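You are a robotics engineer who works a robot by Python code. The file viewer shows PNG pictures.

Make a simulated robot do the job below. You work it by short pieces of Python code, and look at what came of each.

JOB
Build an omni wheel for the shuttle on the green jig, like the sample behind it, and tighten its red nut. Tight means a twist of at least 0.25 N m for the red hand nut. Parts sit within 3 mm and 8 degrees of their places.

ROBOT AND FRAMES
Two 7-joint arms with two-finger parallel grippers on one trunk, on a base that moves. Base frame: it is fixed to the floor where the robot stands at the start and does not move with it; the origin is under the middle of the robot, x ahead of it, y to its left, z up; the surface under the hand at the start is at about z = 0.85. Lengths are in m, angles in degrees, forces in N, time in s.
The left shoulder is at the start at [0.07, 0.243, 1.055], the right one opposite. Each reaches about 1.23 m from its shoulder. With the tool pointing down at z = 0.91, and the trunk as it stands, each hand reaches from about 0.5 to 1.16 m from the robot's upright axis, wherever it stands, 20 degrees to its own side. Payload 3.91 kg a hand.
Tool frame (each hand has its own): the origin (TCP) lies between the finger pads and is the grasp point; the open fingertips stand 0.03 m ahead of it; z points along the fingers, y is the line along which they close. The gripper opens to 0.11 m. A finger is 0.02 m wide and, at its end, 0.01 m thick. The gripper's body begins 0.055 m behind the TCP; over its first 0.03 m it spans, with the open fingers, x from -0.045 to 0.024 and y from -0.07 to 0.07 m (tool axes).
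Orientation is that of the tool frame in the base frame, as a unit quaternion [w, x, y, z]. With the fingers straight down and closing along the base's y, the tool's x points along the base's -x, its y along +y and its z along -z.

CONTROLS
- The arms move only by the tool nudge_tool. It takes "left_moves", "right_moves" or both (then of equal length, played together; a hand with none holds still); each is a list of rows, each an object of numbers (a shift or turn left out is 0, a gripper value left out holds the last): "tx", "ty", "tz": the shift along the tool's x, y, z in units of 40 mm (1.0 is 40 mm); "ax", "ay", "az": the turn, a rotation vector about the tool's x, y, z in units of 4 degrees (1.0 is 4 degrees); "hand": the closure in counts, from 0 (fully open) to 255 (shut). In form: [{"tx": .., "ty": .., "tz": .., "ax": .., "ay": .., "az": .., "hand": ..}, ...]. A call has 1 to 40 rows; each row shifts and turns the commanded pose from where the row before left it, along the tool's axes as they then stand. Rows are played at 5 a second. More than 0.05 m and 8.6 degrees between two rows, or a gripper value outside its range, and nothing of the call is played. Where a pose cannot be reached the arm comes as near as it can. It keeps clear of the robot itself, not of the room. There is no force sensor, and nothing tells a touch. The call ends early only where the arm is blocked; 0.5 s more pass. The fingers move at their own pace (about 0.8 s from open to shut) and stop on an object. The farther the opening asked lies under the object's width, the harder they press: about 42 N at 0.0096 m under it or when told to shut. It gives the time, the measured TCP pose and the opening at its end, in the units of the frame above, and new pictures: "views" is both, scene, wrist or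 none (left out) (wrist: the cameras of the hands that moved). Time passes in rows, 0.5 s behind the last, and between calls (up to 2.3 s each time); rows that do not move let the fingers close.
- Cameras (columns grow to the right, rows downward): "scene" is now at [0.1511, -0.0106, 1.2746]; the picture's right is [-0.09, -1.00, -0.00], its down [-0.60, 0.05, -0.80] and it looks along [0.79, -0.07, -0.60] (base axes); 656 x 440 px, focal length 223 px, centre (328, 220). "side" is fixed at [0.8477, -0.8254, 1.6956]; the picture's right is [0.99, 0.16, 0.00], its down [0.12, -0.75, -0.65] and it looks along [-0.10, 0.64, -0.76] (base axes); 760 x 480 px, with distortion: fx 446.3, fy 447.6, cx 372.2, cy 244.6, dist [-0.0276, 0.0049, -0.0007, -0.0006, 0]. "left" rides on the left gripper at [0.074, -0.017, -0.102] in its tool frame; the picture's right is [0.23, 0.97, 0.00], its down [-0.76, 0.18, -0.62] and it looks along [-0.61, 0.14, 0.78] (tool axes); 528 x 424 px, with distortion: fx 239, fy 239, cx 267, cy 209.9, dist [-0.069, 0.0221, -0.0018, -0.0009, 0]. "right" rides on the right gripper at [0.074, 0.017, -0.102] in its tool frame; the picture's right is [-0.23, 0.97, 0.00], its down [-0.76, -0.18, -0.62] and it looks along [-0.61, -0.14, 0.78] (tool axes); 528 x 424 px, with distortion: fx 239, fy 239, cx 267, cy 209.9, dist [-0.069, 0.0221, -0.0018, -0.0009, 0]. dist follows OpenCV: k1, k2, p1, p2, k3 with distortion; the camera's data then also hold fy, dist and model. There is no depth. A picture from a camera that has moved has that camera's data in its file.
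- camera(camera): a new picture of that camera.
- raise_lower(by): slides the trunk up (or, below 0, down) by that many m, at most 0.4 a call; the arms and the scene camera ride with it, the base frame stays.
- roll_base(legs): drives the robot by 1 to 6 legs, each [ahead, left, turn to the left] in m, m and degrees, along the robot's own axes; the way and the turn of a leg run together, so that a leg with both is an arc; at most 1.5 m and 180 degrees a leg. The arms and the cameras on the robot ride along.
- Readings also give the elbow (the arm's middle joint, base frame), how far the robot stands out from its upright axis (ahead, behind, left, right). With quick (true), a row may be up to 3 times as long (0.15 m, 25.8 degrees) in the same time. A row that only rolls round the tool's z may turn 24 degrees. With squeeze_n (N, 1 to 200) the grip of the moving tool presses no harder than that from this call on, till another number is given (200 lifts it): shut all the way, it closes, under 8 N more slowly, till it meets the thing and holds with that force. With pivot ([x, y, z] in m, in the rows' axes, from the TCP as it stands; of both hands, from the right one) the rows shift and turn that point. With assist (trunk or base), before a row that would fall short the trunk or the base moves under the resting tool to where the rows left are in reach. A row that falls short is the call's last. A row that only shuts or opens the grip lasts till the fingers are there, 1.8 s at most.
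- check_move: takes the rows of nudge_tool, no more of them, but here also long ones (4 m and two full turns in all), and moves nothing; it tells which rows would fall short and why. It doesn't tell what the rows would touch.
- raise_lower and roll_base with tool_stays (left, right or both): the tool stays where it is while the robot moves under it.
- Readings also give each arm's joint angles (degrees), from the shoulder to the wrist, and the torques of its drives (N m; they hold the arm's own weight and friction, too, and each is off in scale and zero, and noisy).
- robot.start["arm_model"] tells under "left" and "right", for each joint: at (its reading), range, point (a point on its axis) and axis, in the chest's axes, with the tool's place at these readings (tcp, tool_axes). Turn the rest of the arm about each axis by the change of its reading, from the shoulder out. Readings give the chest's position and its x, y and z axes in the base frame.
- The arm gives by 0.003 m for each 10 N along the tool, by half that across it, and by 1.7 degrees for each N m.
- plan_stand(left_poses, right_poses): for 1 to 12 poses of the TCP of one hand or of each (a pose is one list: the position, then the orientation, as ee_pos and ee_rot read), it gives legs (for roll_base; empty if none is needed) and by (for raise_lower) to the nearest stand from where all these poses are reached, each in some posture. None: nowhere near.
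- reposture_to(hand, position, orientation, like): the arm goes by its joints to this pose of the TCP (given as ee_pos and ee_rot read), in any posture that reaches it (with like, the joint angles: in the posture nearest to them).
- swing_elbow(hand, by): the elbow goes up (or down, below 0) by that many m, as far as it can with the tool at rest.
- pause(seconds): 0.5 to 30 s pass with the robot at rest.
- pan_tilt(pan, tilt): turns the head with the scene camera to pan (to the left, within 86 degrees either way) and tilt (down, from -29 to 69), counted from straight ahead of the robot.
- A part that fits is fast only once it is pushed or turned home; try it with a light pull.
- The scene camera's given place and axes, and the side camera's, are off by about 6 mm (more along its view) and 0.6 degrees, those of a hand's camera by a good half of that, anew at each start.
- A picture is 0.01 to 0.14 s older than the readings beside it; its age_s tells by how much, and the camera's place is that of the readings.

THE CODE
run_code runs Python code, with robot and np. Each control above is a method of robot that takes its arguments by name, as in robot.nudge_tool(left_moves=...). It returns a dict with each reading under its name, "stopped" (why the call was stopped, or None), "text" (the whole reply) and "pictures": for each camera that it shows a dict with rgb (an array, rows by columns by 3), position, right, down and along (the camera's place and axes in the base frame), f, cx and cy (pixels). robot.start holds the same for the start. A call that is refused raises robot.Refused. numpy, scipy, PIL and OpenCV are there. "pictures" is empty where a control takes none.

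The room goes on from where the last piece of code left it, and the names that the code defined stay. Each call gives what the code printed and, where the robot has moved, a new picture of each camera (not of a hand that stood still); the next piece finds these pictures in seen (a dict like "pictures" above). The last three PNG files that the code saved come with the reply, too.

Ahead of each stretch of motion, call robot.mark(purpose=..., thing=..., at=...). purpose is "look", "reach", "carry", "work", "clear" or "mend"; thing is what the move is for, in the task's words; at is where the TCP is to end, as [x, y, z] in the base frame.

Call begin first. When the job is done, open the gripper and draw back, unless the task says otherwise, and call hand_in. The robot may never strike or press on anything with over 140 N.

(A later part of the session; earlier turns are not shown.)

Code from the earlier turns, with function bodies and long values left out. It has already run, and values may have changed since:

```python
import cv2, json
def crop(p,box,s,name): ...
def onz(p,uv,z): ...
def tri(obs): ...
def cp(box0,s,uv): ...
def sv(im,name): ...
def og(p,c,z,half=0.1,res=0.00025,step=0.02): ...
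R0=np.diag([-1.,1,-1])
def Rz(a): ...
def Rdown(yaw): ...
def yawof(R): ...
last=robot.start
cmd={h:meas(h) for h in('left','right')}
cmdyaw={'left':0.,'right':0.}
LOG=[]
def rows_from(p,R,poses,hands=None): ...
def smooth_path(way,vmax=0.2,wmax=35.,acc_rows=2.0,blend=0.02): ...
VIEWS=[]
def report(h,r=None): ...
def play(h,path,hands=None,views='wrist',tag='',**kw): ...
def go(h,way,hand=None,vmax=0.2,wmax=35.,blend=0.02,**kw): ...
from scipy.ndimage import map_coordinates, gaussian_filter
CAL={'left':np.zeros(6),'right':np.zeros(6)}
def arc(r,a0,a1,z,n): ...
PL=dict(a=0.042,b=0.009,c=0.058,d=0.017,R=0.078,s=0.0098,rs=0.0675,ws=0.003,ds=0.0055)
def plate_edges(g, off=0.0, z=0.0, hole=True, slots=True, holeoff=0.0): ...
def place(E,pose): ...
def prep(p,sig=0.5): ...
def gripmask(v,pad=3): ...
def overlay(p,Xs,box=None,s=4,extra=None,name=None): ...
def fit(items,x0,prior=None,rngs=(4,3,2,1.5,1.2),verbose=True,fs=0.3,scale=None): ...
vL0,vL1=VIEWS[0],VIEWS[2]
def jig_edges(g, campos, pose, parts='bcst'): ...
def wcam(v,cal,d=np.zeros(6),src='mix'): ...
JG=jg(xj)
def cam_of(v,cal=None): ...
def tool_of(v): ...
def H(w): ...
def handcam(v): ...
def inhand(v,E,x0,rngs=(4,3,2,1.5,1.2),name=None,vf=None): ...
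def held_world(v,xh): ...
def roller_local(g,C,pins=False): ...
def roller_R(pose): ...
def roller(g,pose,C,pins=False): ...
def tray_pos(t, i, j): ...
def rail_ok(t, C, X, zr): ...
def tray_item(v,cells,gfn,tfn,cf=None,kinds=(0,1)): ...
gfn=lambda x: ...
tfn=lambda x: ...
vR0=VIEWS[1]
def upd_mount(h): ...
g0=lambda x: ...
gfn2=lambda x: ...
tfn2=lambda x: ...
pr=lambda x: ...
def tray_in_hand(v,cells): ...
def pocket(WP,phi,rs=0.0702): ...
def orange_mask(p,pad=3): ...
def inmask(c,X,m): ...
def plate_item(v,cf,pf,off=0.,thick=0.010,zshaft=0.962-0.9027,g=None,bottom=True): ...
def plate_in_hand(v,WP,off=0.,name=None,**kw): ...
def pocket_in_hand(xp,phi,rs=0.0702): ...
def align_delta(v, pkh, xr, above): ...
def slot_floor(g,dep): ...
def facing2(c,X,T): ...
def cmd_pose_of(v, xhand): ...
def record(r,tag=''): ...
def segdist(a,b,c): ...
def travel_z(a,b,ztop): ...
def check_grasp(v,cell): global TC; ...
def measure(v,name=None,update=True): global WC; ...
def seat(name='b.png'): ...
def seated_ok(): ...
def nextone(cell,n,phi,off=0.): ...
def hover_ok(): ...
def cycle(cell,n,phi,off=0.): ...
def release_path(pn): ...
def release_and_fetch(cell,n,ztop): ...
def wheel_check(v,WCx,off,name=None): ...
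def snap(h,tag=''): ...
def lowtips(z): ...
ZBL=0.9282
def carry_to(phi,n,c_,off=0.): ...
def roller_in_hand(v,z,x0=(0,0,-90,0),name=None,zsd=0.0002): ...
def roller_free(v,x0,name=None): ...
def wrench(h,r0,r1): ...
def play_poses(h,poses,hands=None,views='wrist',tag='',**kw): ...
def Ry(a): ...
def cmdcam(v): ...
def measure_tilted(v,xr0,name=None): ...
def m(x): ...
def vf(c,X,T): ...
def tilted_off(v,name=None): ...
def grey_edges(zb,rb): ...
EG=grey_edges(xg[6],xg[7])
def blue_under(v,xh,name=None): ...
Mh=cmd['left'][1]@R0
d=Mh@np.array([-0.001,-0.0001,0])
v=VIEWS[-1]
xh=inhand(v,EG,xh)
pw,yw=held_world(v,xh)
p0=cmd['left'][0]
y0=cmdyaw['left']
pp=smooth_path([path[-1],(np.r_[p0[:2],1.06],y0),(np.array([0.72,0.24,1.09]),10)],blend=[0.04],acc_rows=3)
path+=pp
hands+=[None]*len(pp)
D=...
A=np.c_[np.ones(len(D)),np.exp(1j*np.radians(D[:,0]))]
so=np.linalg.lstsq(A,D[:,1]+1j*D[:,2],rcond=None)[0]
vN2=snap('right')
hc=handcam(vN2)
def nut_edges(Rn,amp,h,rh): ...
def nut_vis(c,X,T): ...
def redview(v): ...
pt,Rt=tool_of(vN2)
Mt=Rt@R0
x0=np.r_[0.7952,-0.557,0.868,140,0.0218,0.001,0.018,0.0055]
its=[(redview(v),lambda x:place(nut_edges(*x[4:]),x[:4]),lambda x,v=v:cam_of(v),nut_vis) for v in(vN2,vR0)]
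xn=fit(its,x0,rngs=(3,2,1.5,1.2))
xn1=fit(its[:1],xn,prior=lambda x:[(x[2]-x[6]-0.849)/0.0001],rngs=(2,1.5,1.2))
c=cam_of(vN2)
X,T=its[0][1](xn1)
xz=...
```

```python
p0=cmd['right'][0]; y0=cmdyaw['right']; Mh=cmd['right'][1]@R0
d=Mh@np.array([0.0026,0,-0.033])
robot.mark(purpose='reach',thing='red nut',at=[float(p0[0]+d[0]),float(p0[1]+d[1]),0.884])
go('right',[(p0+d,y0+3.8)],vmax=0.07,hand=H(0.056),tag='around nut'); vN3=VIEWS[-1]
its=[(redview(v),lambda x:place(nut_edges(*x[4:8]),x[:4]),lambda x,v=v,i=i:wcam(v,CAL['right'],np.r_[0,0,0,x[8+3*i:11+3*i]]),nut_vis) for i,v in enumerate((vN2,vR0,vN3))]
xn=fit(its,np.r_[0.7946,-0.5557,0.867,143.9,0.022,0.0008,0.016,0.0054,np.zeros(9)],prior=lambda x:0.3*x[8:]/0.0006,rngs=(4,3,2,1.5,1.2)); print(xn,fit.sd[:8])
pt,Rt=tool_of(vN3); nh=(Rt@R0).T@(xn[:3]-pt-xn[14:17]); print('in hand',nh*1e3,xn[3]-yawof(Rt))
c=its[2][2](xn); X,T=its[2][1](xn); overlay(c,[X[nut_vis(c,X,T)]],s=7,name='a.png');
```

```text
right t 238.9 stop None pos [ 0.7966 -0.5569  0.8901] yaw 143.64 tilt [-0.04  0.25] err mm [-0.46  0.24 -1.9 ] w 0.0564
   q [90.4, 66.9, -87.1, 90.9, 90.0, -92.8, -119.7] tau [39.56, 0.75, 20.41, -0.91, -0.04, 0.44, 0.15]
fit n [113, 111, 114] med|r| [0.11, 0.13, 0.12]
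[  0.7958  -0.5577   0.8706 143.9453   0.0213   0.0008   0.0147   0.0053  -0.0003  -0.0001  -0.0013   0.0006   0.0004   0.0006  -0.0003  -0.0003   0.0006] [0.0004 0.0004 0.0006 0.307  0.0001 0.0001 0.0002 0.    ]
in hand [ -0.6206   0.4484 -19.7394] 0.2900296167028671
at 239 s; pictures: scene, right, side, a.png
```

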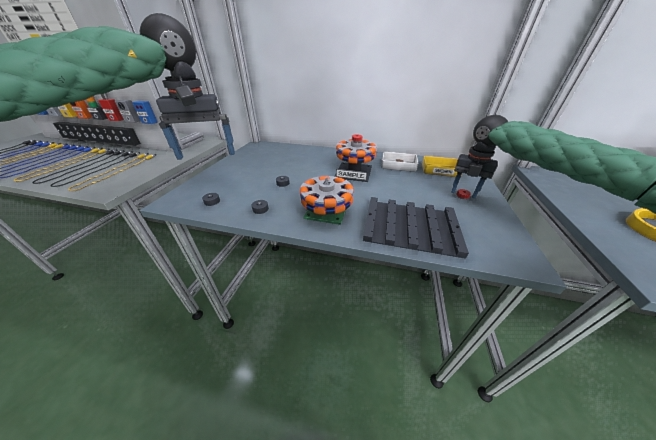

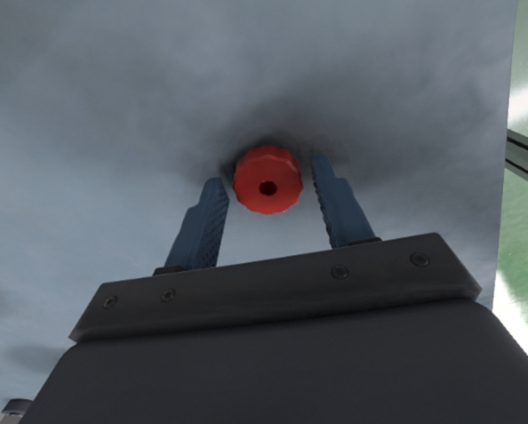

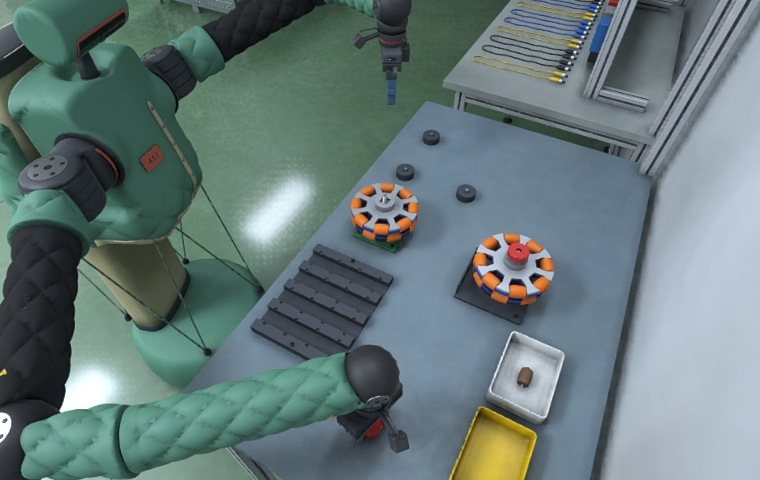

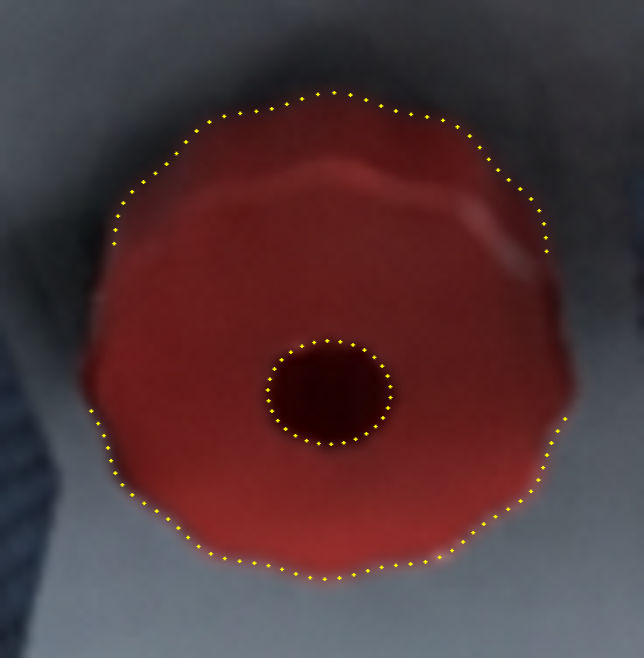

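```python
p0=cmd['right'][0]; y0=cmdyaw['right']; Mh=cmd['right'][1]@R0
tg=p0+Mh@np.array([0.0003,0,-0.0045])
play('right',[((p0+tg)/2,y0),(tg,y0),(tg,y0),(tg,y0)],[None,None,None,255],tag='grip nut',squeeze_n=40); vN4=VIEWS[-1]
NE=nut_edges(0.022,0.00083,0.0155,0.0055)
def nut_in_hand(v,x0,name=None):
    hc=handcam(v); x=fit([(redview(v),lambda x:place(NE,x),lambda x:hc,nut_vis)],x0,rngs=(4,3,2,1.5,1.2)); print('nut in hand',np.round(x[:3]*1e3,2),np.round(x[3:],2))
    if name: X,T=place(NE,x); overlay(hc,[X[nut_vis(hc,X,T)]],s=7,name=name)
    return x
nh=nut_in_hand(vN4,[0.0015,0,-0.019,0])
assert 0.039<last['right_grip_width']<0.046
AX=np.array([so[0].real,so[0].imag]); BIAS=np.array([so[1].real,so[1].imag,0])
yaw=218.; tg=np.r_[AX-(Rz(yaw)@(nh[:3]-BIAS))[:2],0.9665+0.008+0.016-nh[2]]; print(tg)
robot.mark(purpose='carry',thing='red nut',at=[float(tg[0]),float(tg[1]),float(tg[2]-0.009)])
p0=cmd['right'][0]
path=smooth_path([(p0,y0),(np.r_[p0[:2],1.0],y0),(np.r_[tg[:2],tg[2]+0.02],yaw),(tg,yaw)],blend=[0.08,0.014],vmax=0.22,acc_rows=3)
print(robot.check_move(right_moves=rows_from(*cmd['right'],[(a,Rdown(b)) for a,b in path]))['text'])
play('right',path,None,tag='nut over stud'); vN5=VIEWS[-1]; nh=nut_in_hand(vN5,nh,'a.png')
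```

```text
right t 240.6 stop None pos [ 0.7966 -0.5577  0.8861] yaw 143.64 tilt [-0.26  0.33] err mm [-0.21 -0.73 -1.4 ] w 0.0406
   q [90.0, 66.9, -87.1, 90.9, 90.1, -92.6, -119.7] tau [39.15, 0.7, 19.93, -0.78, -0.15, 0.41, 0.15]
fit n [97] med|r| [0.14]
nut in hand [  1.83  -0.41 -20.28] [0.06]
[ 0.7509 -0.0614  1.0108]
every row is in reach
right t 245.1 stop None pos [ 0.7496 -0.0621  1.0129] yaw -142.08 tilt [-0.03 -0.25] err mm [-1.29 -0.74  2.12] w 0.0406
   q [97.7, 33.8, -83.1, 102.7, 98.2, -99.3, -148.0] tau [50.73, -0.57, 19.81, -3.11, 0.0, 0.31, 0.19]
fit n [90] med|r| [0.23]
nut in hand [  2.37  -0.64 -21.02] [-0.45]
at 245 s; pictures: scene, right, side, a.png
```

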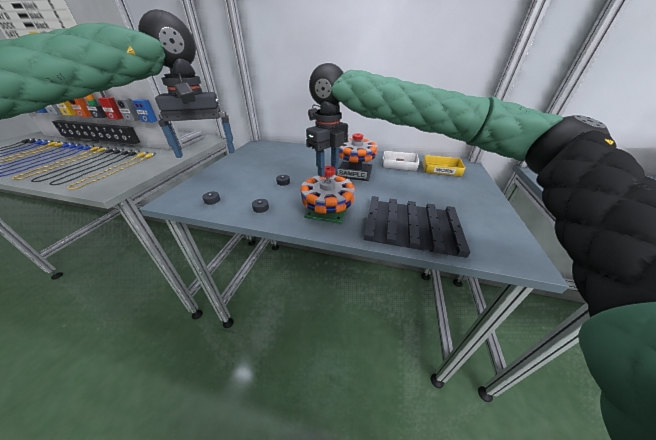

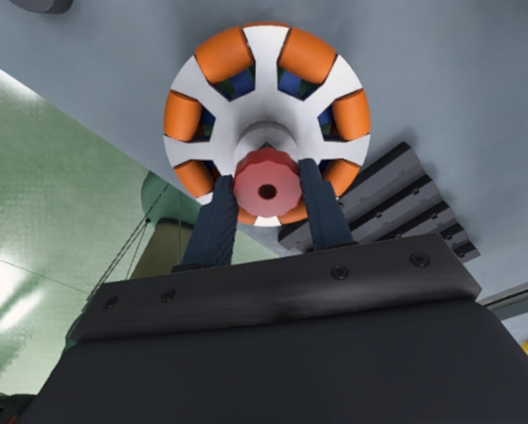

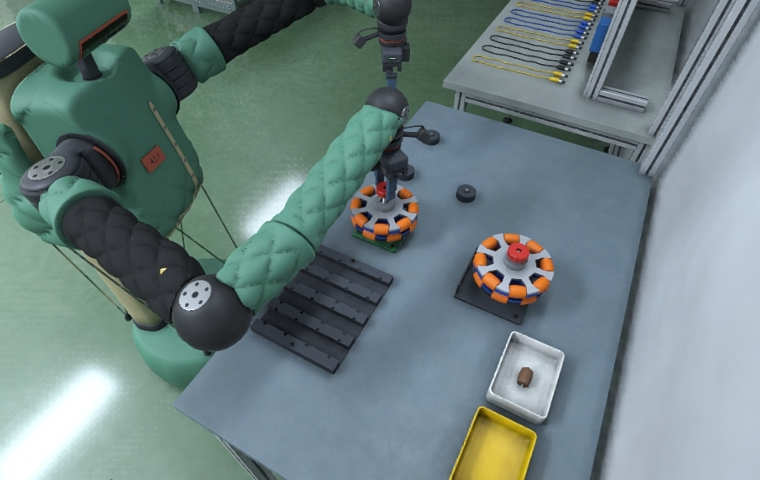

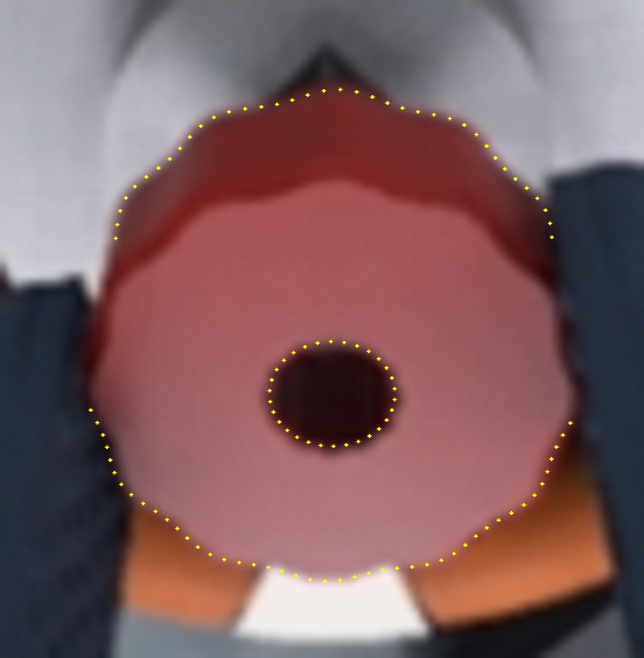

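```python
def red_mask(p,pad=3):
    im=p['rgb'].astype(int); m=(im[...,0]>im[...,2]+18)&(im[...,0]>im[...,1]+18)&(np.abs(im[...,1]-im[...,2])<0.35*(im[...,0]-im[...,2])+4)
    return cv2.dilate(m.astype(np.uint8),np.ones((2*pad+1,2*pad+1),np.uint8))>0
EGP=plate_edges(PL,22.5,0,hole=False,slots=False)
def grey_in_hand(v,name=None):
    hc=handcam(v); p,R=v['cmd']; Mh=R@R0
    x0=np.r_[Mh.T@(np.r_[AX,0.934]-p)+BIAS,-20.3-yawof(R),0,0]
    rm=red_mask(v['p']); om=orange_mask(v['p'],0)
    def vf(c,X,T):
        # leave out the pocket sides, which the rollers hide or touch
        Xl=(X-x0[:3])@Rz(x0[3]); r=np.hypot(Xl[:,0],Xl[:,1])
        return ~inmask(c,X,rm)&((r<0.056)|(r>0.0805))
    x=fit([(v,lambda x:place(EGP,x),lambda x:hc,vf)],x0,prior=lambda x:[x[4]/0.5,x[5]/0.5],rngs=(4,3,2,1.5,1.2))
    print('grey in hand',np.round(x[:3]*1e3,2),np.round(x[3:],2),'cmd frame',cmd_pose_of(v,x))
    if name: X,T=place(EGP,x); overlay(hc,[X[vf(hc,X,T)&~inmask(hc,X,v['mask'])]],s=4,name=name)
    return x
xg_=grey_in_hand(vN5,'a.png')
hc=handcam(vN5)
for vv_ in(vN4,vN5):
    h_=handcam(vv_); xh_=fit([(vv_,lambda x:place(arc(x[2],0,348,0,30),[x[0],x[1],-0.0172,0]),lambda x:h_,None)],[0,0,0.0053],rngs=(2,1.5,1)); print('hole at z=-17.2:',xh_*1e3)
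stud=place((np.array([[0,0,0.9662-0.9335]]),np.zeros((1,3))),xg_)[0][0]; print('stud top in hand',stud*1e3)
crop(seen['scene'],(305,155,355,205),14,'b.png'); crop(seen['side'],(360,170,410,220),14,'c.png')
```

```text
fit n [103] med|r| [0.13]
grey in hand [  0.75  -0.8  -77.39] [121.68  -0.16  -0.08] cmd frame [  0.7498  -0.0612   0.9334 -20.319 ]
fit n [30] med|r| [0.13]
hole at z=-17.2: [0.1659 0.0437 5.3905]
fit n [30] med|r| [0.13]
hole at z=-17.2: [ 0.2956 -0.1219  5.539 ]
stud top in hand [  0.6997  -0.7119 -44.6919]
at 245 s; pictures: a.png, b.png, c.png
```

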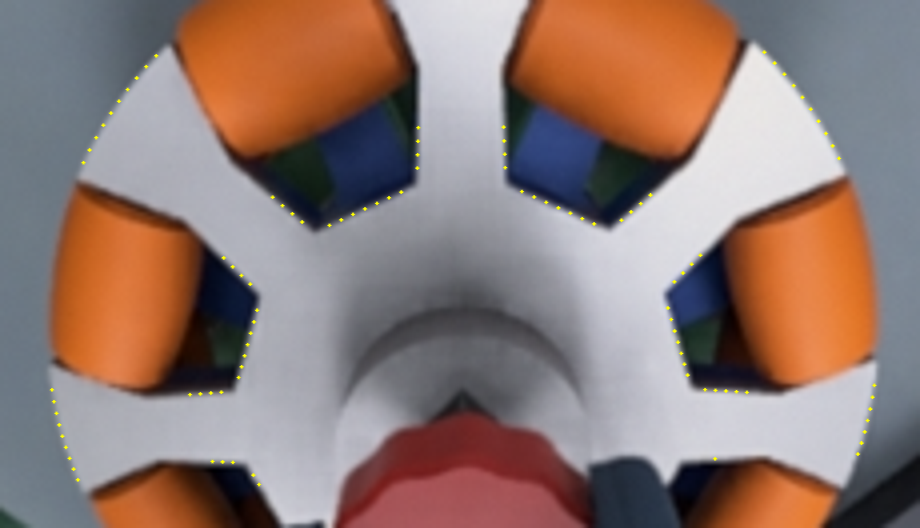

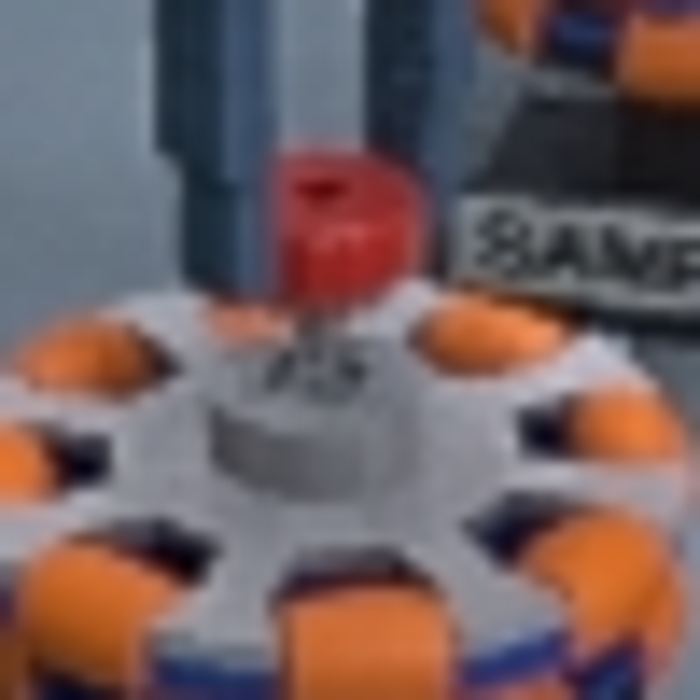

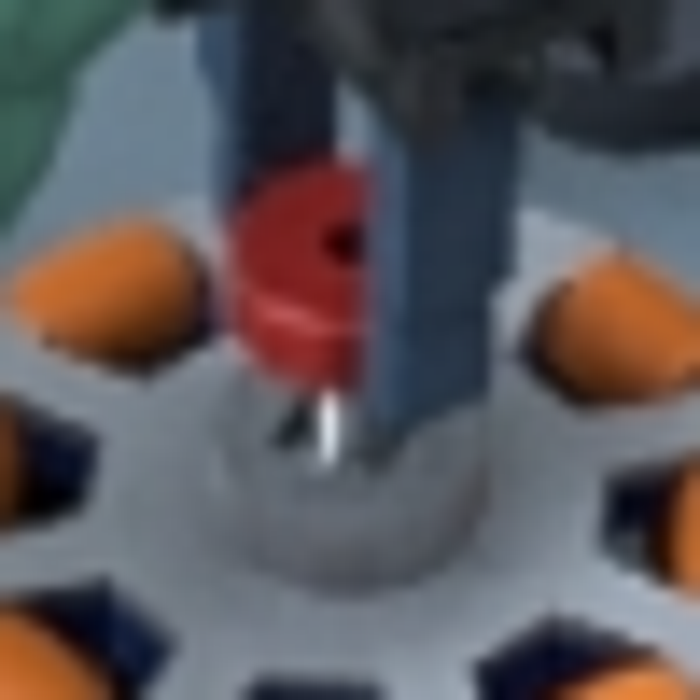

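```python
NH=np.array([0.00025,-0.00004,-0.0172])
p0=cmd['right'][0]; y0=cmdyaw['right']; Mh=cmd['right'][1]@R0; d=Mh@np.array([0.0004,-0.00065,0])
iref=len(LOG)-1
play('right',[(p0+d*a+[0,0,-0.0115*b],y0) for a,b in((0.7,0.2),(1,0.5),(1,0.75),(1,0.92),(1,1))],tag='nut on stud'); v=VIEWS[-1]
xg_=grey_in_hand(v); print('force',wrench('right',LOG[iref][1],LOG[-1][1])[1])
crop(v['p'],(220,120,320,230),7,'a.png')
```

```text
right t 246.7 stop None pos [ 0.749  -0.0618  0.9998] yaw -142.08 tilt [-0.03 -0.25] err mm [-1.18 -0.71  0.52] w 0.0406
   q [97.0, 33.9, -83.4, 103.2, 97.4, -98.8, -147.8] tau [51.35, -0.02, 20.44, -2.78, 0.14, 0.49, 0.06]
fit n [100] med|r| [0.12]
grey in hand [  0.4    0.25 -65.36] [121.68  -0.21  -0.08] cmd frame [  0.75    -0.0615   0.9339 -20.3223]
force [ 0.2104  0.7553 -1.0249]
at 247 s; pictures: scene, right, side, a.png
```

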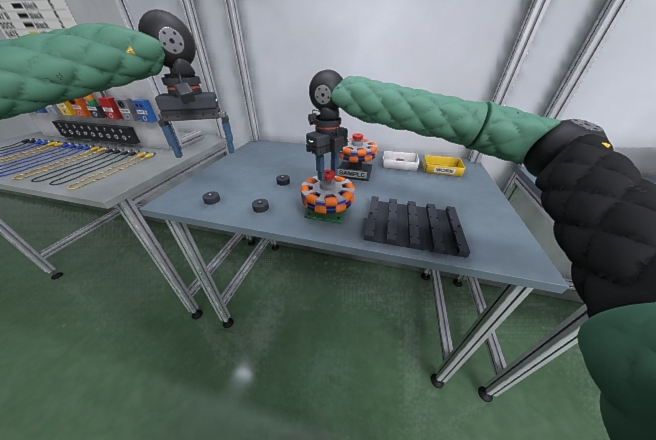

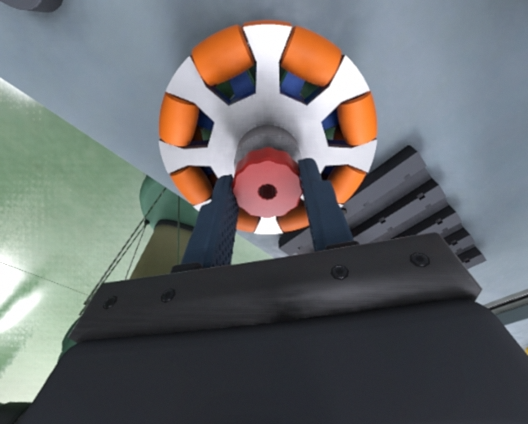

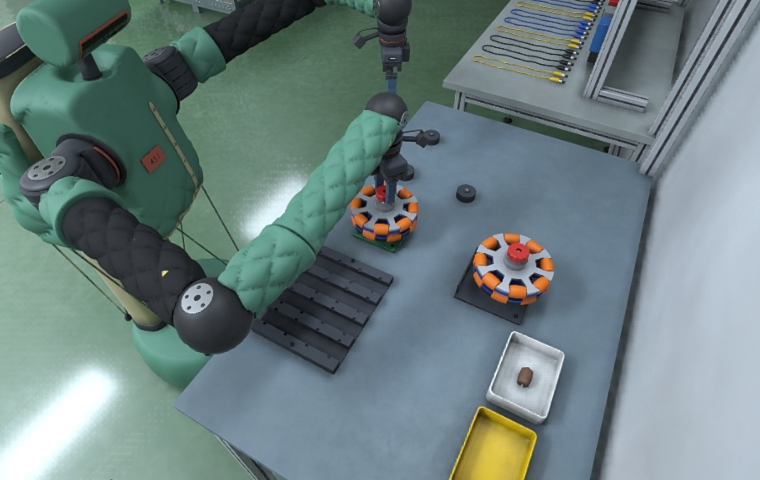

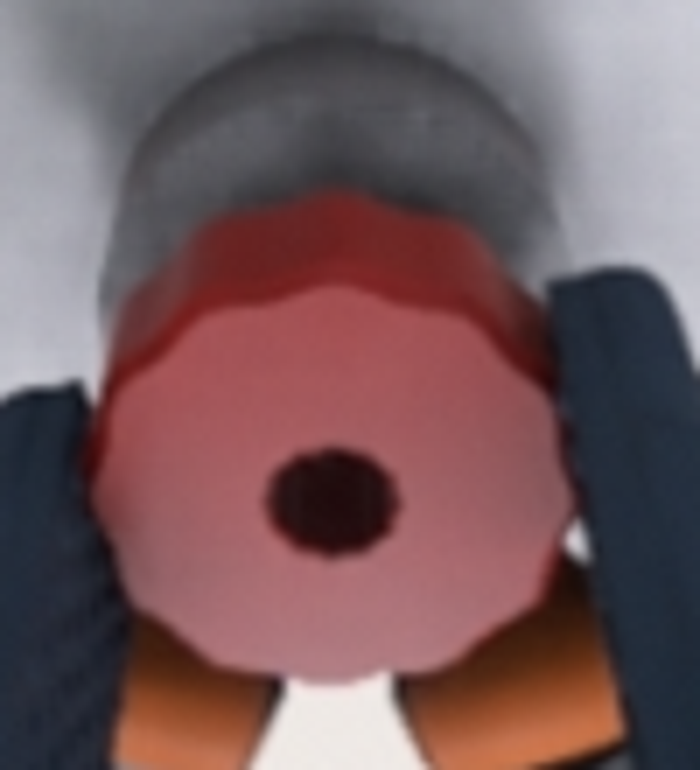

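```python
p0=cmd['right'][0]; y0=cmdyaw['right']; iref=len(LOG)-1
play('right',[(p0+[0,0,-0.004*b],y0) for b in(0.35,0.75,1)],tag='nut on stud 2'); v=VIEWS[-1]
xg_=grey_in_hand(v); print('force',wrench('right',LOG[iref][1],LOG[-1][1])[1])
```

```text
right t 247.6 stop None pos [ 0.7496 -0.0632  0.9958] yaw -142.19 tilt [-0.14 -0.29] err mm [-0.58 -2.11  0.52] w 0.0406
   q [96.7, 33.8, -83.4, 103.1, 97.3, -98.8, -147.8] tau [50.17, -1.85, 19.59, -2.2, 0.1, 1.29, 0.16]
fit n [94] med|r| [0.12]
grey in hand [  0.35  -0.34 -62.53] [121.78  -0.16  -0.06] cmd frame [  0.7497  -0.061    0.9327 -20.2155]
force [3.1377 1.8972 2.3652]
at 248 s; pictures: scene, side
```

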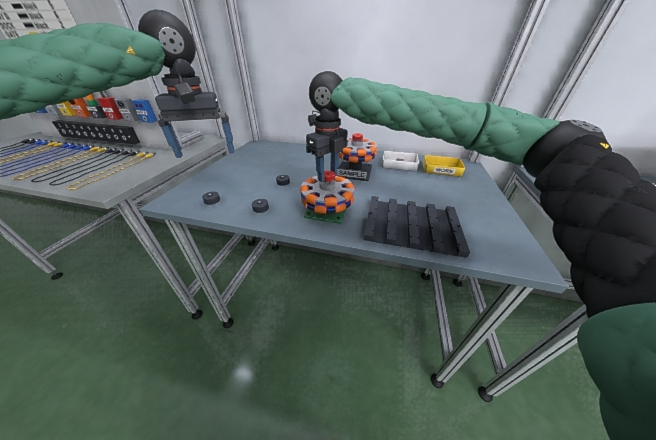

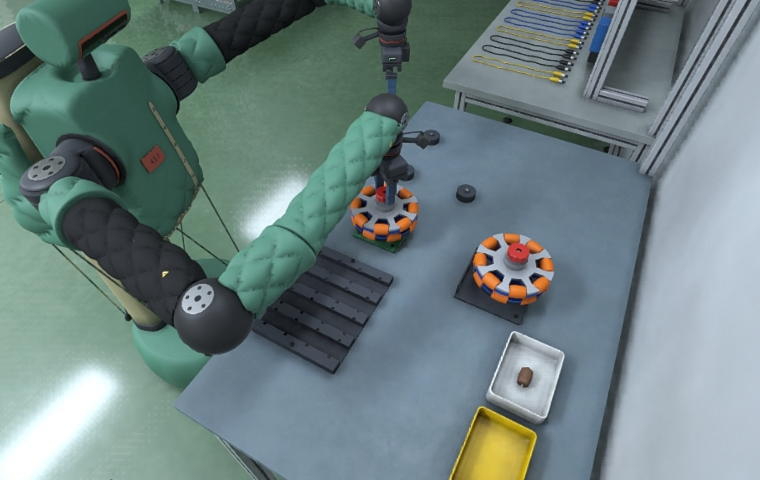

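```python
robot.mark(purpose='work',thing='red nut',at=[0.7505,-0.0616,0.983])
def turn(deg,dz,ecc,step=8.3,tag='',hands=None,views='wrist',shift=np.zeros(3)):
    p0=cmd['right'][0]; y0=cmdyaw['right']; c=p0+Rz(y0)@ecc
    n=int(np.ceil(abs(deg)/step))+1; w=np.ones(n); w[0]=w[-1]=0.5; u=np.cumsum(w)/w.sum()
    path=[(c+shift*min(1,(i+1)/2)-Rz(y0+deg*t)@ecc+[0,0,dz*t],y0+deg*t) for i,t in enumerate(u)]
    return play('right',path,hands,tag=tag,views=views)
ECC=np.r_[(NH-BIAS)[:2],0]
Mh=cmd['right'][1]@R0
turn(-120,-0.0012,ECC,tag='nut turn 1a',shift=Mh@np.array([0.0003,0.0002,-0.0008])); v=VIEWS[-1]
xg_=grey_in_hand(v,'a.png'); print('force',wrench('right',LOG[iref][1],LOG[-1][1])[1]); nut_in_hand(v,nh);
```

```text
right t 251.1 stop None pos [ 0.75   -0.0607  0.9958] yaw 98.19 tilt [-0.24 -0.1 ] err mm [-1.23 -0.82  2.52] w 0.0406
   q [100.2, 34.0, -88.3, 102.9, 99.7, -95.1, -28.8] tau [46.61, -2.01, 17.25, -3.9, -0.54, 1.84, 0.1]
fit n [107] med|r| [0.17]
grey in hand [  0.73  -0.56 -62.02] [-118.66   -0.26    0.04] cmd frame [  0.7517  -0.0591   0.9313 -20.6627]
force [-3.8302  5.8933  7.6703]
fit n [95] med|r| [0.19]
nut in hand [  1.95  -0.56 -20.57] [-0.]
at 251 s; pictures: scene, right, side, a.png
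```

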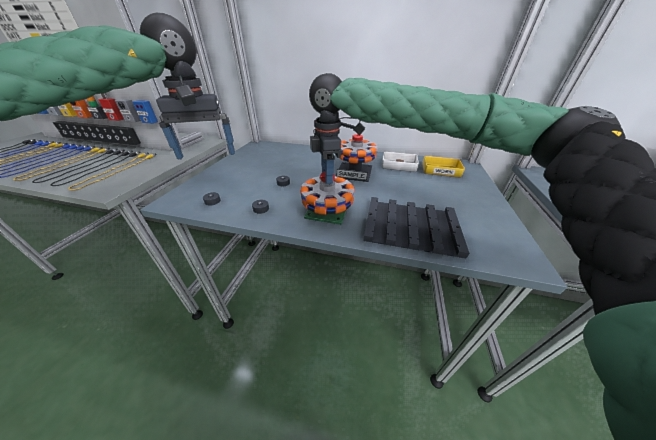

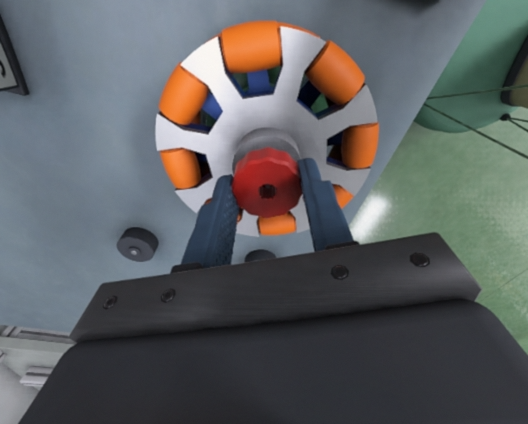

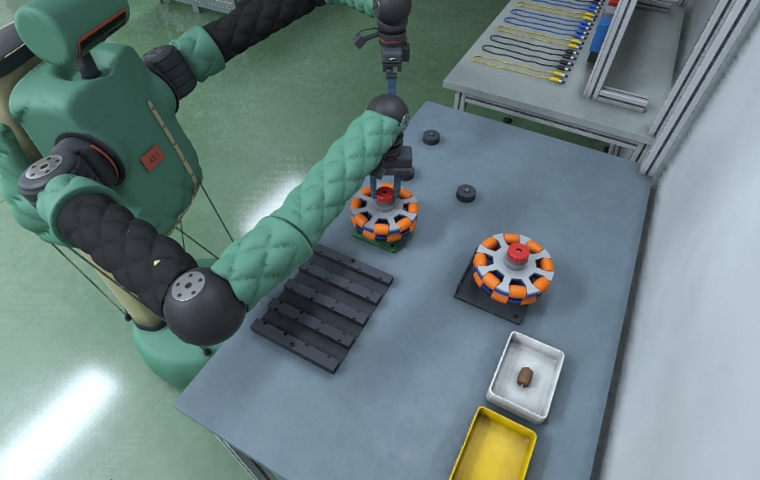

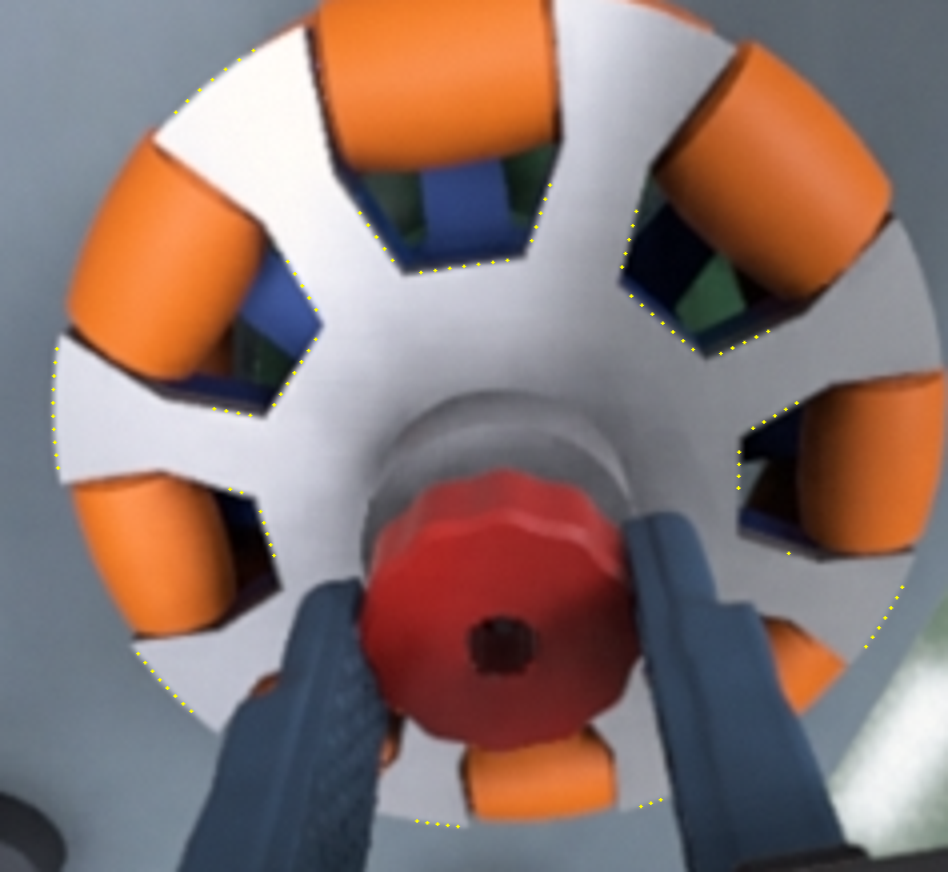

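```python
turn(-180,-0.00075,ECC,tag='nut turn 1b',shift=np.array([-0.0007,-0.0004,0.0008])); v=VIEWS[-1]
xg_=grey_in_hand(v); F=wrench('right',LOG[iref][1],LOG[-1][1]); print('force world',F[0])
p0=cmd['right'][0]; y0=cmdyaw['right']
play('right',[(p0+[0,0,0.0045*b],y0) for b in(0.4,0.8,1)],tag='nut pull'); v=VIEWS[-1]
xg_=grey_in_hand(v); F=wrench('right',LOG[iref][1],LOG[-1][1]); print('force world',F[0])
```

```text
right t 256.2 stop None pos [ 0.7488 -0.0625  0.9963] yaw -82.30 tilt [0.32 0.02] err mm [-1.46  0.    2.97] w 0.0406
   q [109.6, 33.9, -100.2, 103.4, 105.2, -86.8, 150.1] tau [48.0, -0.76, 17.25, -3.18, 0.49, -0.69, 0.02]
fit n [122] med|r| [0.19]
grey in hand [  0.66  -0.15 -61.29] [61.82 -0.33 -0.1 ] cmd frame [  0.7502  -0.0632   0.932  -20.1761]
force world [3.0481 4.0786 3.8923]
right t 256.8 stop None pos [ 0.7488 -0.0625  0.9964] yaw -82.30 tilt [0.32 0.02] err mm [-1.46  0.   -1.43] w 0.0406
   q [109.6, 33.9, -100.1, 103.5, 105.2, -86.8, 150.2] tau [54.8, 1.19, 22.07, -4.16, 0.61, -1.02, 0.19]
fit n [122] med|r| [0.18]
grey in hand [  0.65  -0.14 -61.3 ] [61.92 -0.32 -0.12] cmd frame [  0.7502  -0.0632   0.9365 -20.0768]
force world [ 4.2474  5.4627 -6.2953]
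at 257 s; pictures: scene, right, side
```

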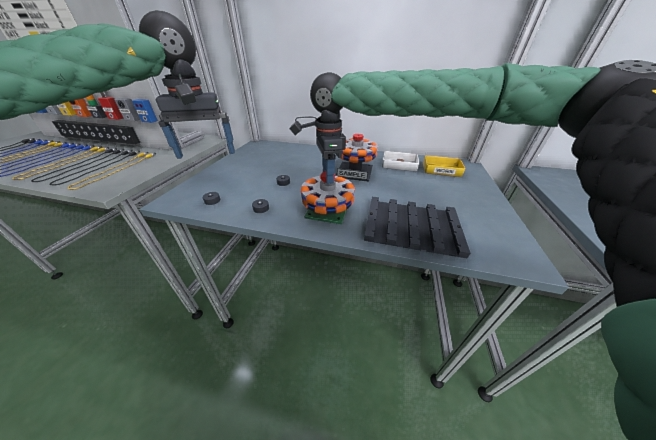

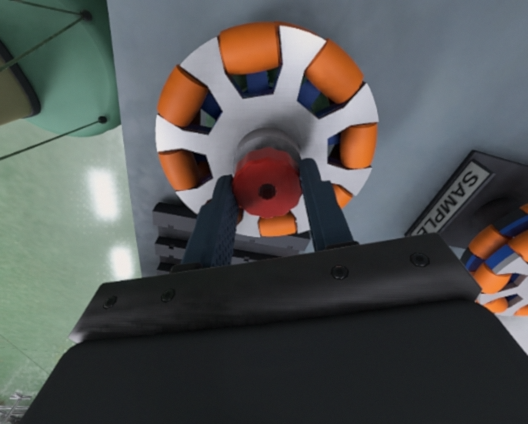

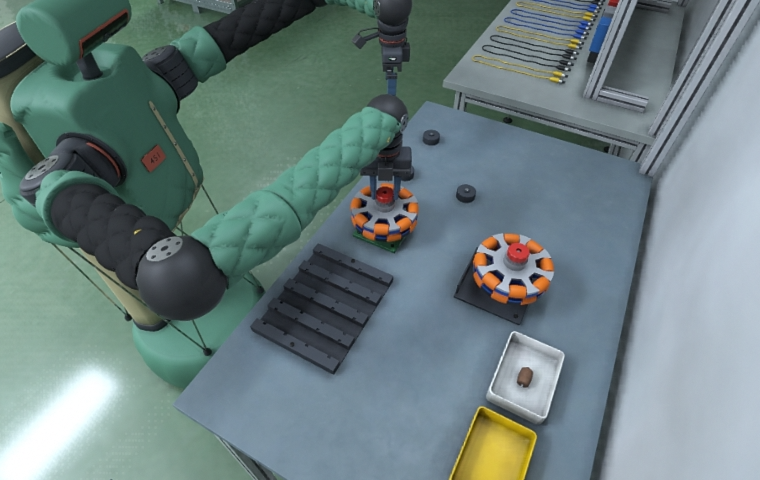

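```python
c1=cmd['right'][0]+Rz(cmdyaw['right'])@ECC
AXC=c1[:2]+[0.00022,0.00034]; print(AXC)
NUTZ=0.995  # commanded TCP height that is free of load at the nut's present height
def rolls(p,y0,deg,step=23.2):
    n=int(np.ceil(abs(deg)/step))+1; w=np.ones(n); w[0]=w[-1]=0.5; u=np.cumsum(w)/w.sum()
    return [(p,y0+deg*t) for t in u]
def play_rolls(path,hands,tag,**kw):
    p,R=cmd['right']; poses=[(np.array(a,float),Rdown(b)) for a,b in path]; rows=rows_from(p,R,poses,hands)
    rows=[{k:v for k,v in r_.items() if k=='hand' or abs(v)>1e-7} or {'tz':0.} for r_ in rows]
    r=robot.nudge_tool(right_moves=rows,views='wrist',**kw)
    cmd['right']=poses[-1]; cmdyaw['right']=path[-1][1]; record(r,tag); report('right',r)
    if r['stopped']: print(r['text'])
    return r
def nut_progress(v):
    xg_=grey_in_hand(v); hc=handcam(v)
    def m(x): return place(nut_edges(0.0214,0.0008,0.0151,0.00535),x)
    x=fit([(redview(v),m,lambda x:hc,nut_vis)],[xg_[0]-0.0003,0,-0.0172,0],rngs=(4,3,2,1.5,1.2))
    print('nut in hand',np.round(x[:3]*1e3,2),round(x[3],1),' nut top over the boss mm',round((x[2]-xg_[2]-0.0163)*1e3,2),' force',np.round(wrench('right',LOG[iref][1],LOG[-1][1])[0],1))
    return x,xg_
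def stroke(n,deg=300,back=300,sq=12,first=False):
    global NUTZ
    p0=cmd['right'][0]; y0=cmdyaw['right']; adv=0.0015*deg/360
    p1=np.r_[AXC,NUTZ-adv/2]
    if first: path=[(np.r_[p0[:2],NUTZ],y0),(np.r_[p0[:2],NUTZ],y0),(p1,y0)]; hands=[None,H(0.052),None]
    else: path=[(p0,y0),(p1,y0)]; hands=[H(0.052),None]
    a=rolls(p1,y0,back); path+=a+[a[-1]]; hands+=[None]*len(a)+[255]
    b=rolls(p1,y0+back,-deg); path+=b; hands+=[None]*len(b)
    play_rolls(path,hands,'nut stroke %d'%n,squeeze_n=sq); NUTZ-=adv
    return nut_progress(VIEWS[-1])
nut_progress(VIEWS[-1]); stroke(2,first=True);
```

```text
[ 0.7506 -0.0611]
fit n [122] med|r| [0.18]
grey in hand [  0.65  -0.14 -61.3 ] [61.92 -0.32 -0.12] cmd frame [  0.7502  -0.0632   0.9365 -20.0768]
fit n [94] med|r| [0.13]
nut in hand [ -0.31  -0.1  -16.99] 0.6  nut top over the boss mm 28.01  force [ 4.2  5.5 -6.3]
right t 265.4 stop None pos [ 0.7504 -0.063   0.995 ] yaw -82.13 tilt [0. 0.] err mm [-0.21 -1.95  0.62] w 0.0413
   q [109.3, 33.7, -99.8, 103.1, 105.4, -87.3, 149.9] tau [50.76, -2.24, 19.68, -5.3, 0.06, 0.44, 0.12]
fit n [100] med|r| [0.14]
grey in hand [  0.77   0.04 -60.43] [61.74 -0.07 -0.07] cmd frame [  0.7508  -0.0618   0.9339 -20.2599]
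fit n [99] med|r| [0.16]
nut in hand [ -0.24  -0.18 -17.3 ] 0.4  nut top over the boss mm 26.83  force [-0.9  0.1  0.5]
at 265 s; pictures: scene, side
```

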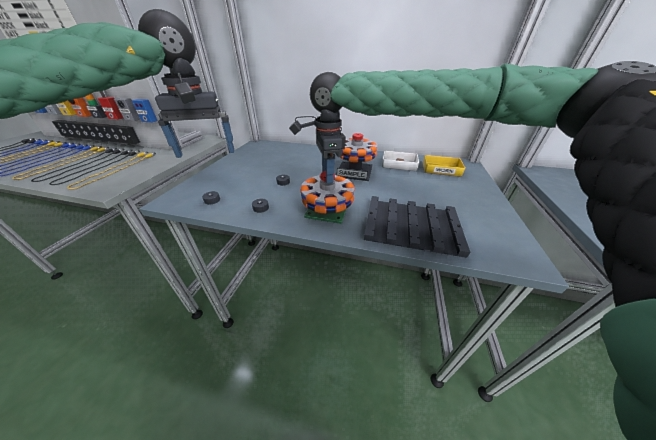

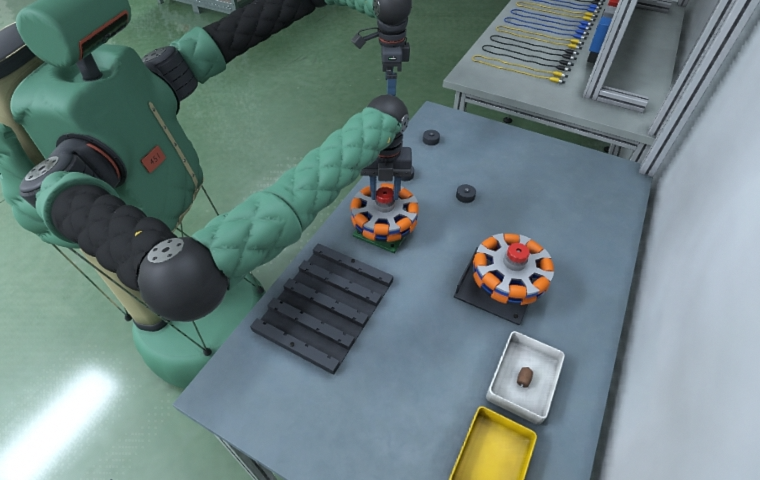

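```python
hs=[26.83]
for n in range(3,7):
    x,xg_=stroke(n); hs.append((x[2]-xg_[2]-0.0163)*1e3)
    if last['stopped'] or hs[-2]-hs[-1]<0.6: break
print(np.round(hs,2))
crop(seen['scene'],(305,155,355,205),14,'b.png')
vs_=[v for v in VIEWS if v['tag']=='roller 9 hover'][0]; crop(vs_['p'],(0,215,150,380),6,'a.png')
```

```text
right t 273.7 stop None pos [ 0.75   -0.0633  0.993 ] yaw -82.46 tilt [ 0.09 -0.08] err mm [-0.61 -2.25 -0.13] w 0.0413
   q [108.9, 33.8, -99.4, 103.4, 104.8, -87.4, 150.4] tau [52.27, -1.84, 21.3, -3.65, 0.67, 0.36, 0.09]
fit n [105] med|r| [0.17]
grey in hand [  0.63  -0.03 -58.73] [62.01 -0.19 -0.03] cmd frame [  0.7507  -0.0617   0.9344 -19.987 ]
fit n [99] med|r| [0.17]
nut in hand [ -0.38  -0.08 -16.84] 0.3  nut top over the boss mm 25.59  force [ 2.  -0.5 -2.1]
right t 281.8 stop None pos [ 0.7507 -0.0629  0.9927] yaw -82.13 tilt [0.16 0.01] err mm [ 0.09 -1.85  0.82] w 0.0413
   q [108.9, 33.9, -99.4, 103.3, 105.0, -87.3, 150.1] tau [50.36, -2.41, 19.65, -3.29, 0.49, 0.16, 0.17]
fit n [101] med|r| [0.16]
grey in hand [  0.88   0.   -58.08] [61.78 -0.13 -0.12] cmd frame [  0.7507  -0.0619   0.9338 -20.2199]
fit n [99] med|r| [0.16]
nut in hand [ -0.22  -0.07 -17.35] -0.2  nut top over the boss mm 24.42  force [1.7 0.4 0.9]
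right t 290.6 stop None pos [ 0.7503 -0.0615  0.992 ] yaw -81.81 tilt [ 0.09 -0.08] err mm [-0.31 -0.45  1.37] w 0.0422
   q [108.5, 33.8, -99.1, 103.4, 104.5, -87.6, 149.8] tau [50.92, 0.7, 19.56, -5.43, -0.2, -0.03, 0.36]
fit n [110] med|r| [0.14]
grey in hand [  1.67  -0.07 -57.3 ] [61.11 -0.2  -0.01] cmd frame [  0.7508  -0.0627   0.9333 -20.8893]
fit n [100] med|r| [0.23]
nut in hand [  0.72  -0.14 -17.63] 7.4  nut top over the boss mm 23.37  force [-1.1  2.8 -0.1]
right t 299.2 stop None pos [ 0.7494 -0.0618  0.9899] yaw -82.13 tilt [0. 0.] err mm [-1.21 -0.75  0.52] w 0.0413
   q [108.6, 33.8, -99.1, 103.3, 104.7, -87.6, 150.2] tau [50.5, 0.28, 19.91, -5.25, 0.08, -0.22, 0.29]
fit n [111] med|r| [0.15]
grey in hand [  1.33   0.   -56.35] [61.8  -0.21 -0.08] cmd frame [  0.7508  -0.0624   0.933  -20.202 ]
fit n [96] med|r| [0.15]
nut in hand [  0.21  -0.09 -16.47] 1.1  nut top over the boss mm 23.58  force [ 0.3  3.  -0.5]
[26.83 25.59 24.42 23.37 23.58]
at 299 s; pictures: scene, right, side, b.png, a.png
```

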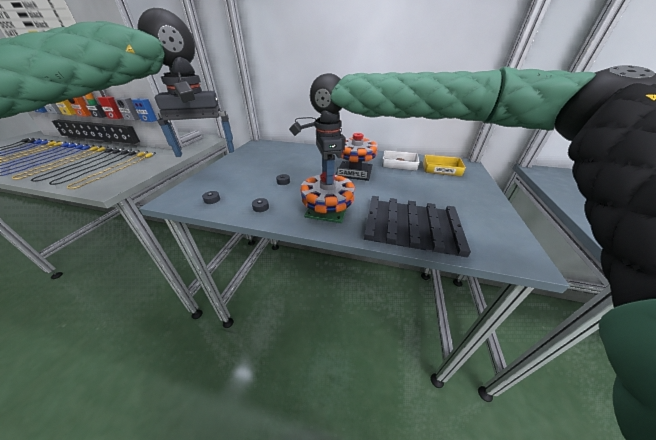

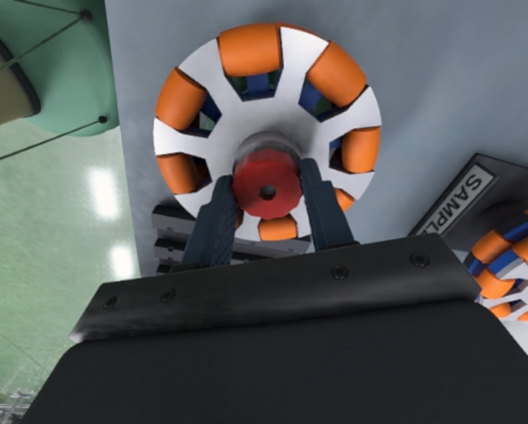

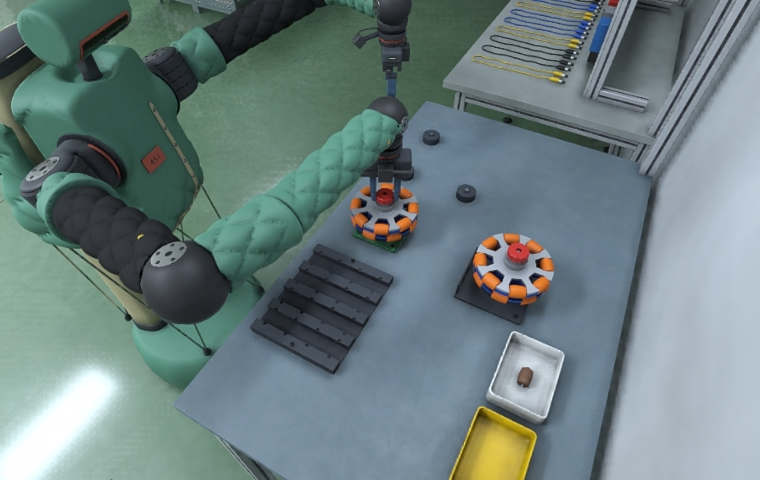

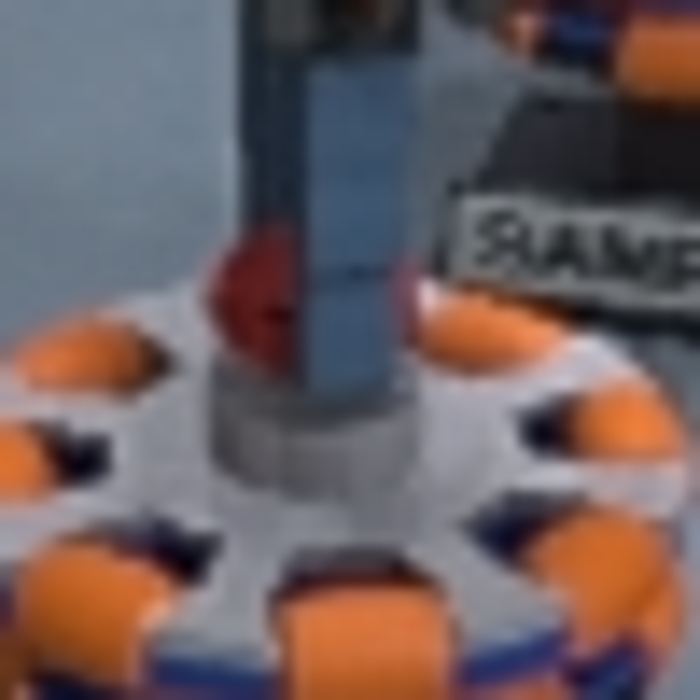

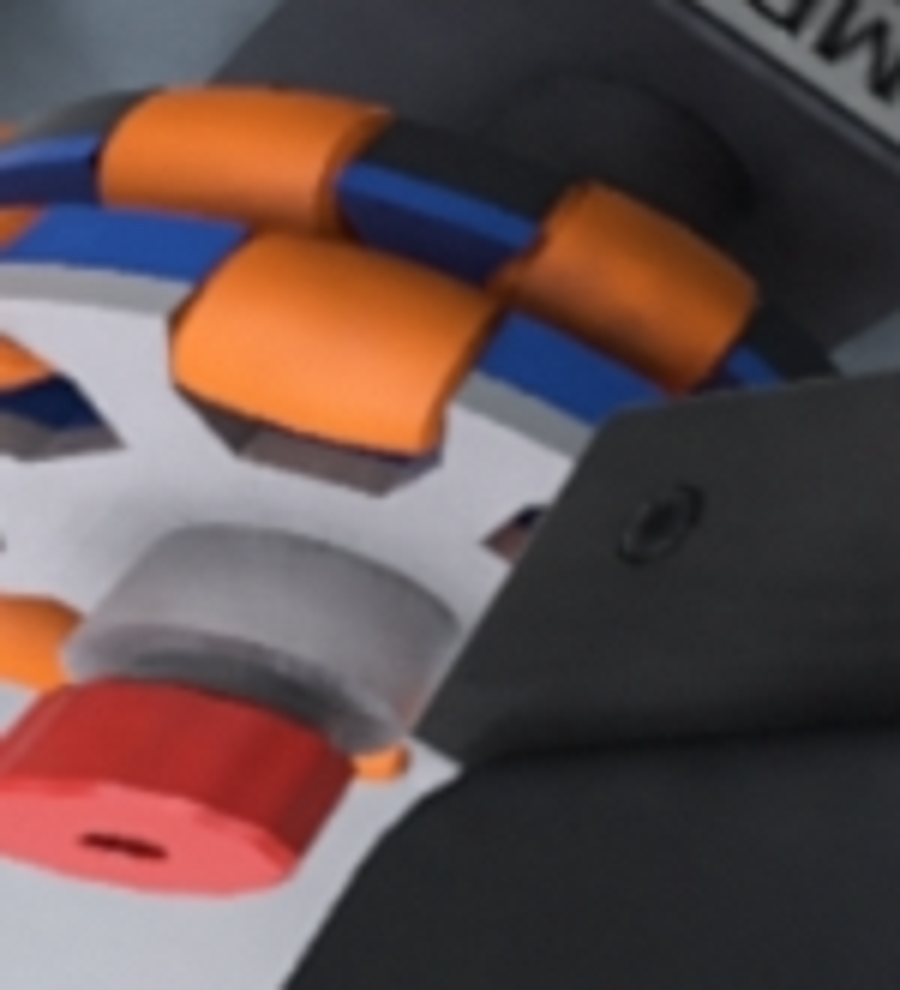

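```python
def sample_model(x):
    a=place(EGP,x[:4]); 
    b=arc(0.024,0,354,0.0163,60); b=place(b,x[:4])
    c=place(arc(0.0209,0,354,0.0163+x[4]-0.0005,60),x[:4]); d=place(arc(0.00535,0,345,0.0163+x[4],24),x[:4])
    return np.vstack([a[0],b[0],c[0],d[0]]),np.vstack([a[1],b[1],c[1],d[1]])
vSd=dict(h='side',p=seen['side'],w=0)
nP=len(EGP[0])
def svis(c,X,T):
    o=X[:nP].mean(0); d=c['position'][:2]-o[:2]; d/=np.linalg.norm(d); u=X[:,:2]-o[:2]; r=np.linalg.norm(u,axis=1); cs=u@d/r
    ok=np.ones(len(X),bool); ok[:nP]=((r[:nP]<0.056)&(cs[:nP]>-0.3))|(r[:nP]>0.0805); ok[nP:nP+60]=False; ok[nP+60:nP+120]=cs[nP+60:nP+120]<-0.2
    return ok
c0_=onz(seen['side'],[cp((440,210),7,(550,283))],1.0)[0]
xs_=fit([(vSd,sample_model,None,svis)],[c0_[0],c0_[1],0.961,-22.5,0.023],rngs=(3,2,1.5,1.2)); print('sample, side camera',xs_,fit.sd)
X,T=sample_model(xs_); overlay(seen['side'],[X[svis(seen['side'],X,T)]],s=9,name='a.png')
# the same by the right camera's earlier picture, from the nut's hole and the plate
cs_=cam_of(vs_); hole=cp((0,215),6,(124,845))
print('hole by two cameras',tri([(cs_,hole),(cam_of([v for v in VIEWS if v['tag']=='roller 9 seat'][0]),(7.5,388))])[0])
def svis2(c,X,T):
    ok=svis(c,X,T); return ok
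vs2=dict(h='right',p=vs_['p'],w=vs_['w'],mask=gripmask(vs_,0)&(np.indices((424,528))[1]+0.72*(np.indices((424,528))[0]-283)>100),im=prep(vs_['p']))
hp=onz(cs_,[hole],0.9935)[0]
xs2=fit([(vs2,sample_model,lambda x:cs_,svis)],[hp[0],hp[1],0.9545,xs_[3],0.023],prior=lambda x:[(x[3]-xs_[3])/1.],rngs=(5,4,3,2,1.5,1.2)); print('sample, right camera',xs2,fit.sd)
X,T=sample_model(xs2); overlay(cs_,[X[svis(cs_,X,T)],X[nP:nP+60]],box=(0,215,150,380),s=6,name='b.png');
```

```text
fit n [196] med|r| [0.11]
sample, side camera [  1.0481  -0.2072   0.9601 -19.0411   0.0209] [0.0003 0.0007 0.0009 0.1613 0.0002]
hole by two cameras [ 1.0485 -0.2074  0.9964]
fit n [85] med|r| [0.18]
sample, right camera [  1.0486  -0.2095   0.9585 -19.5208   0.0223] [0.0008 0.0002 0.0004 0.1545 0.0002]
at 299 s; pictures: a.png, b.png
```

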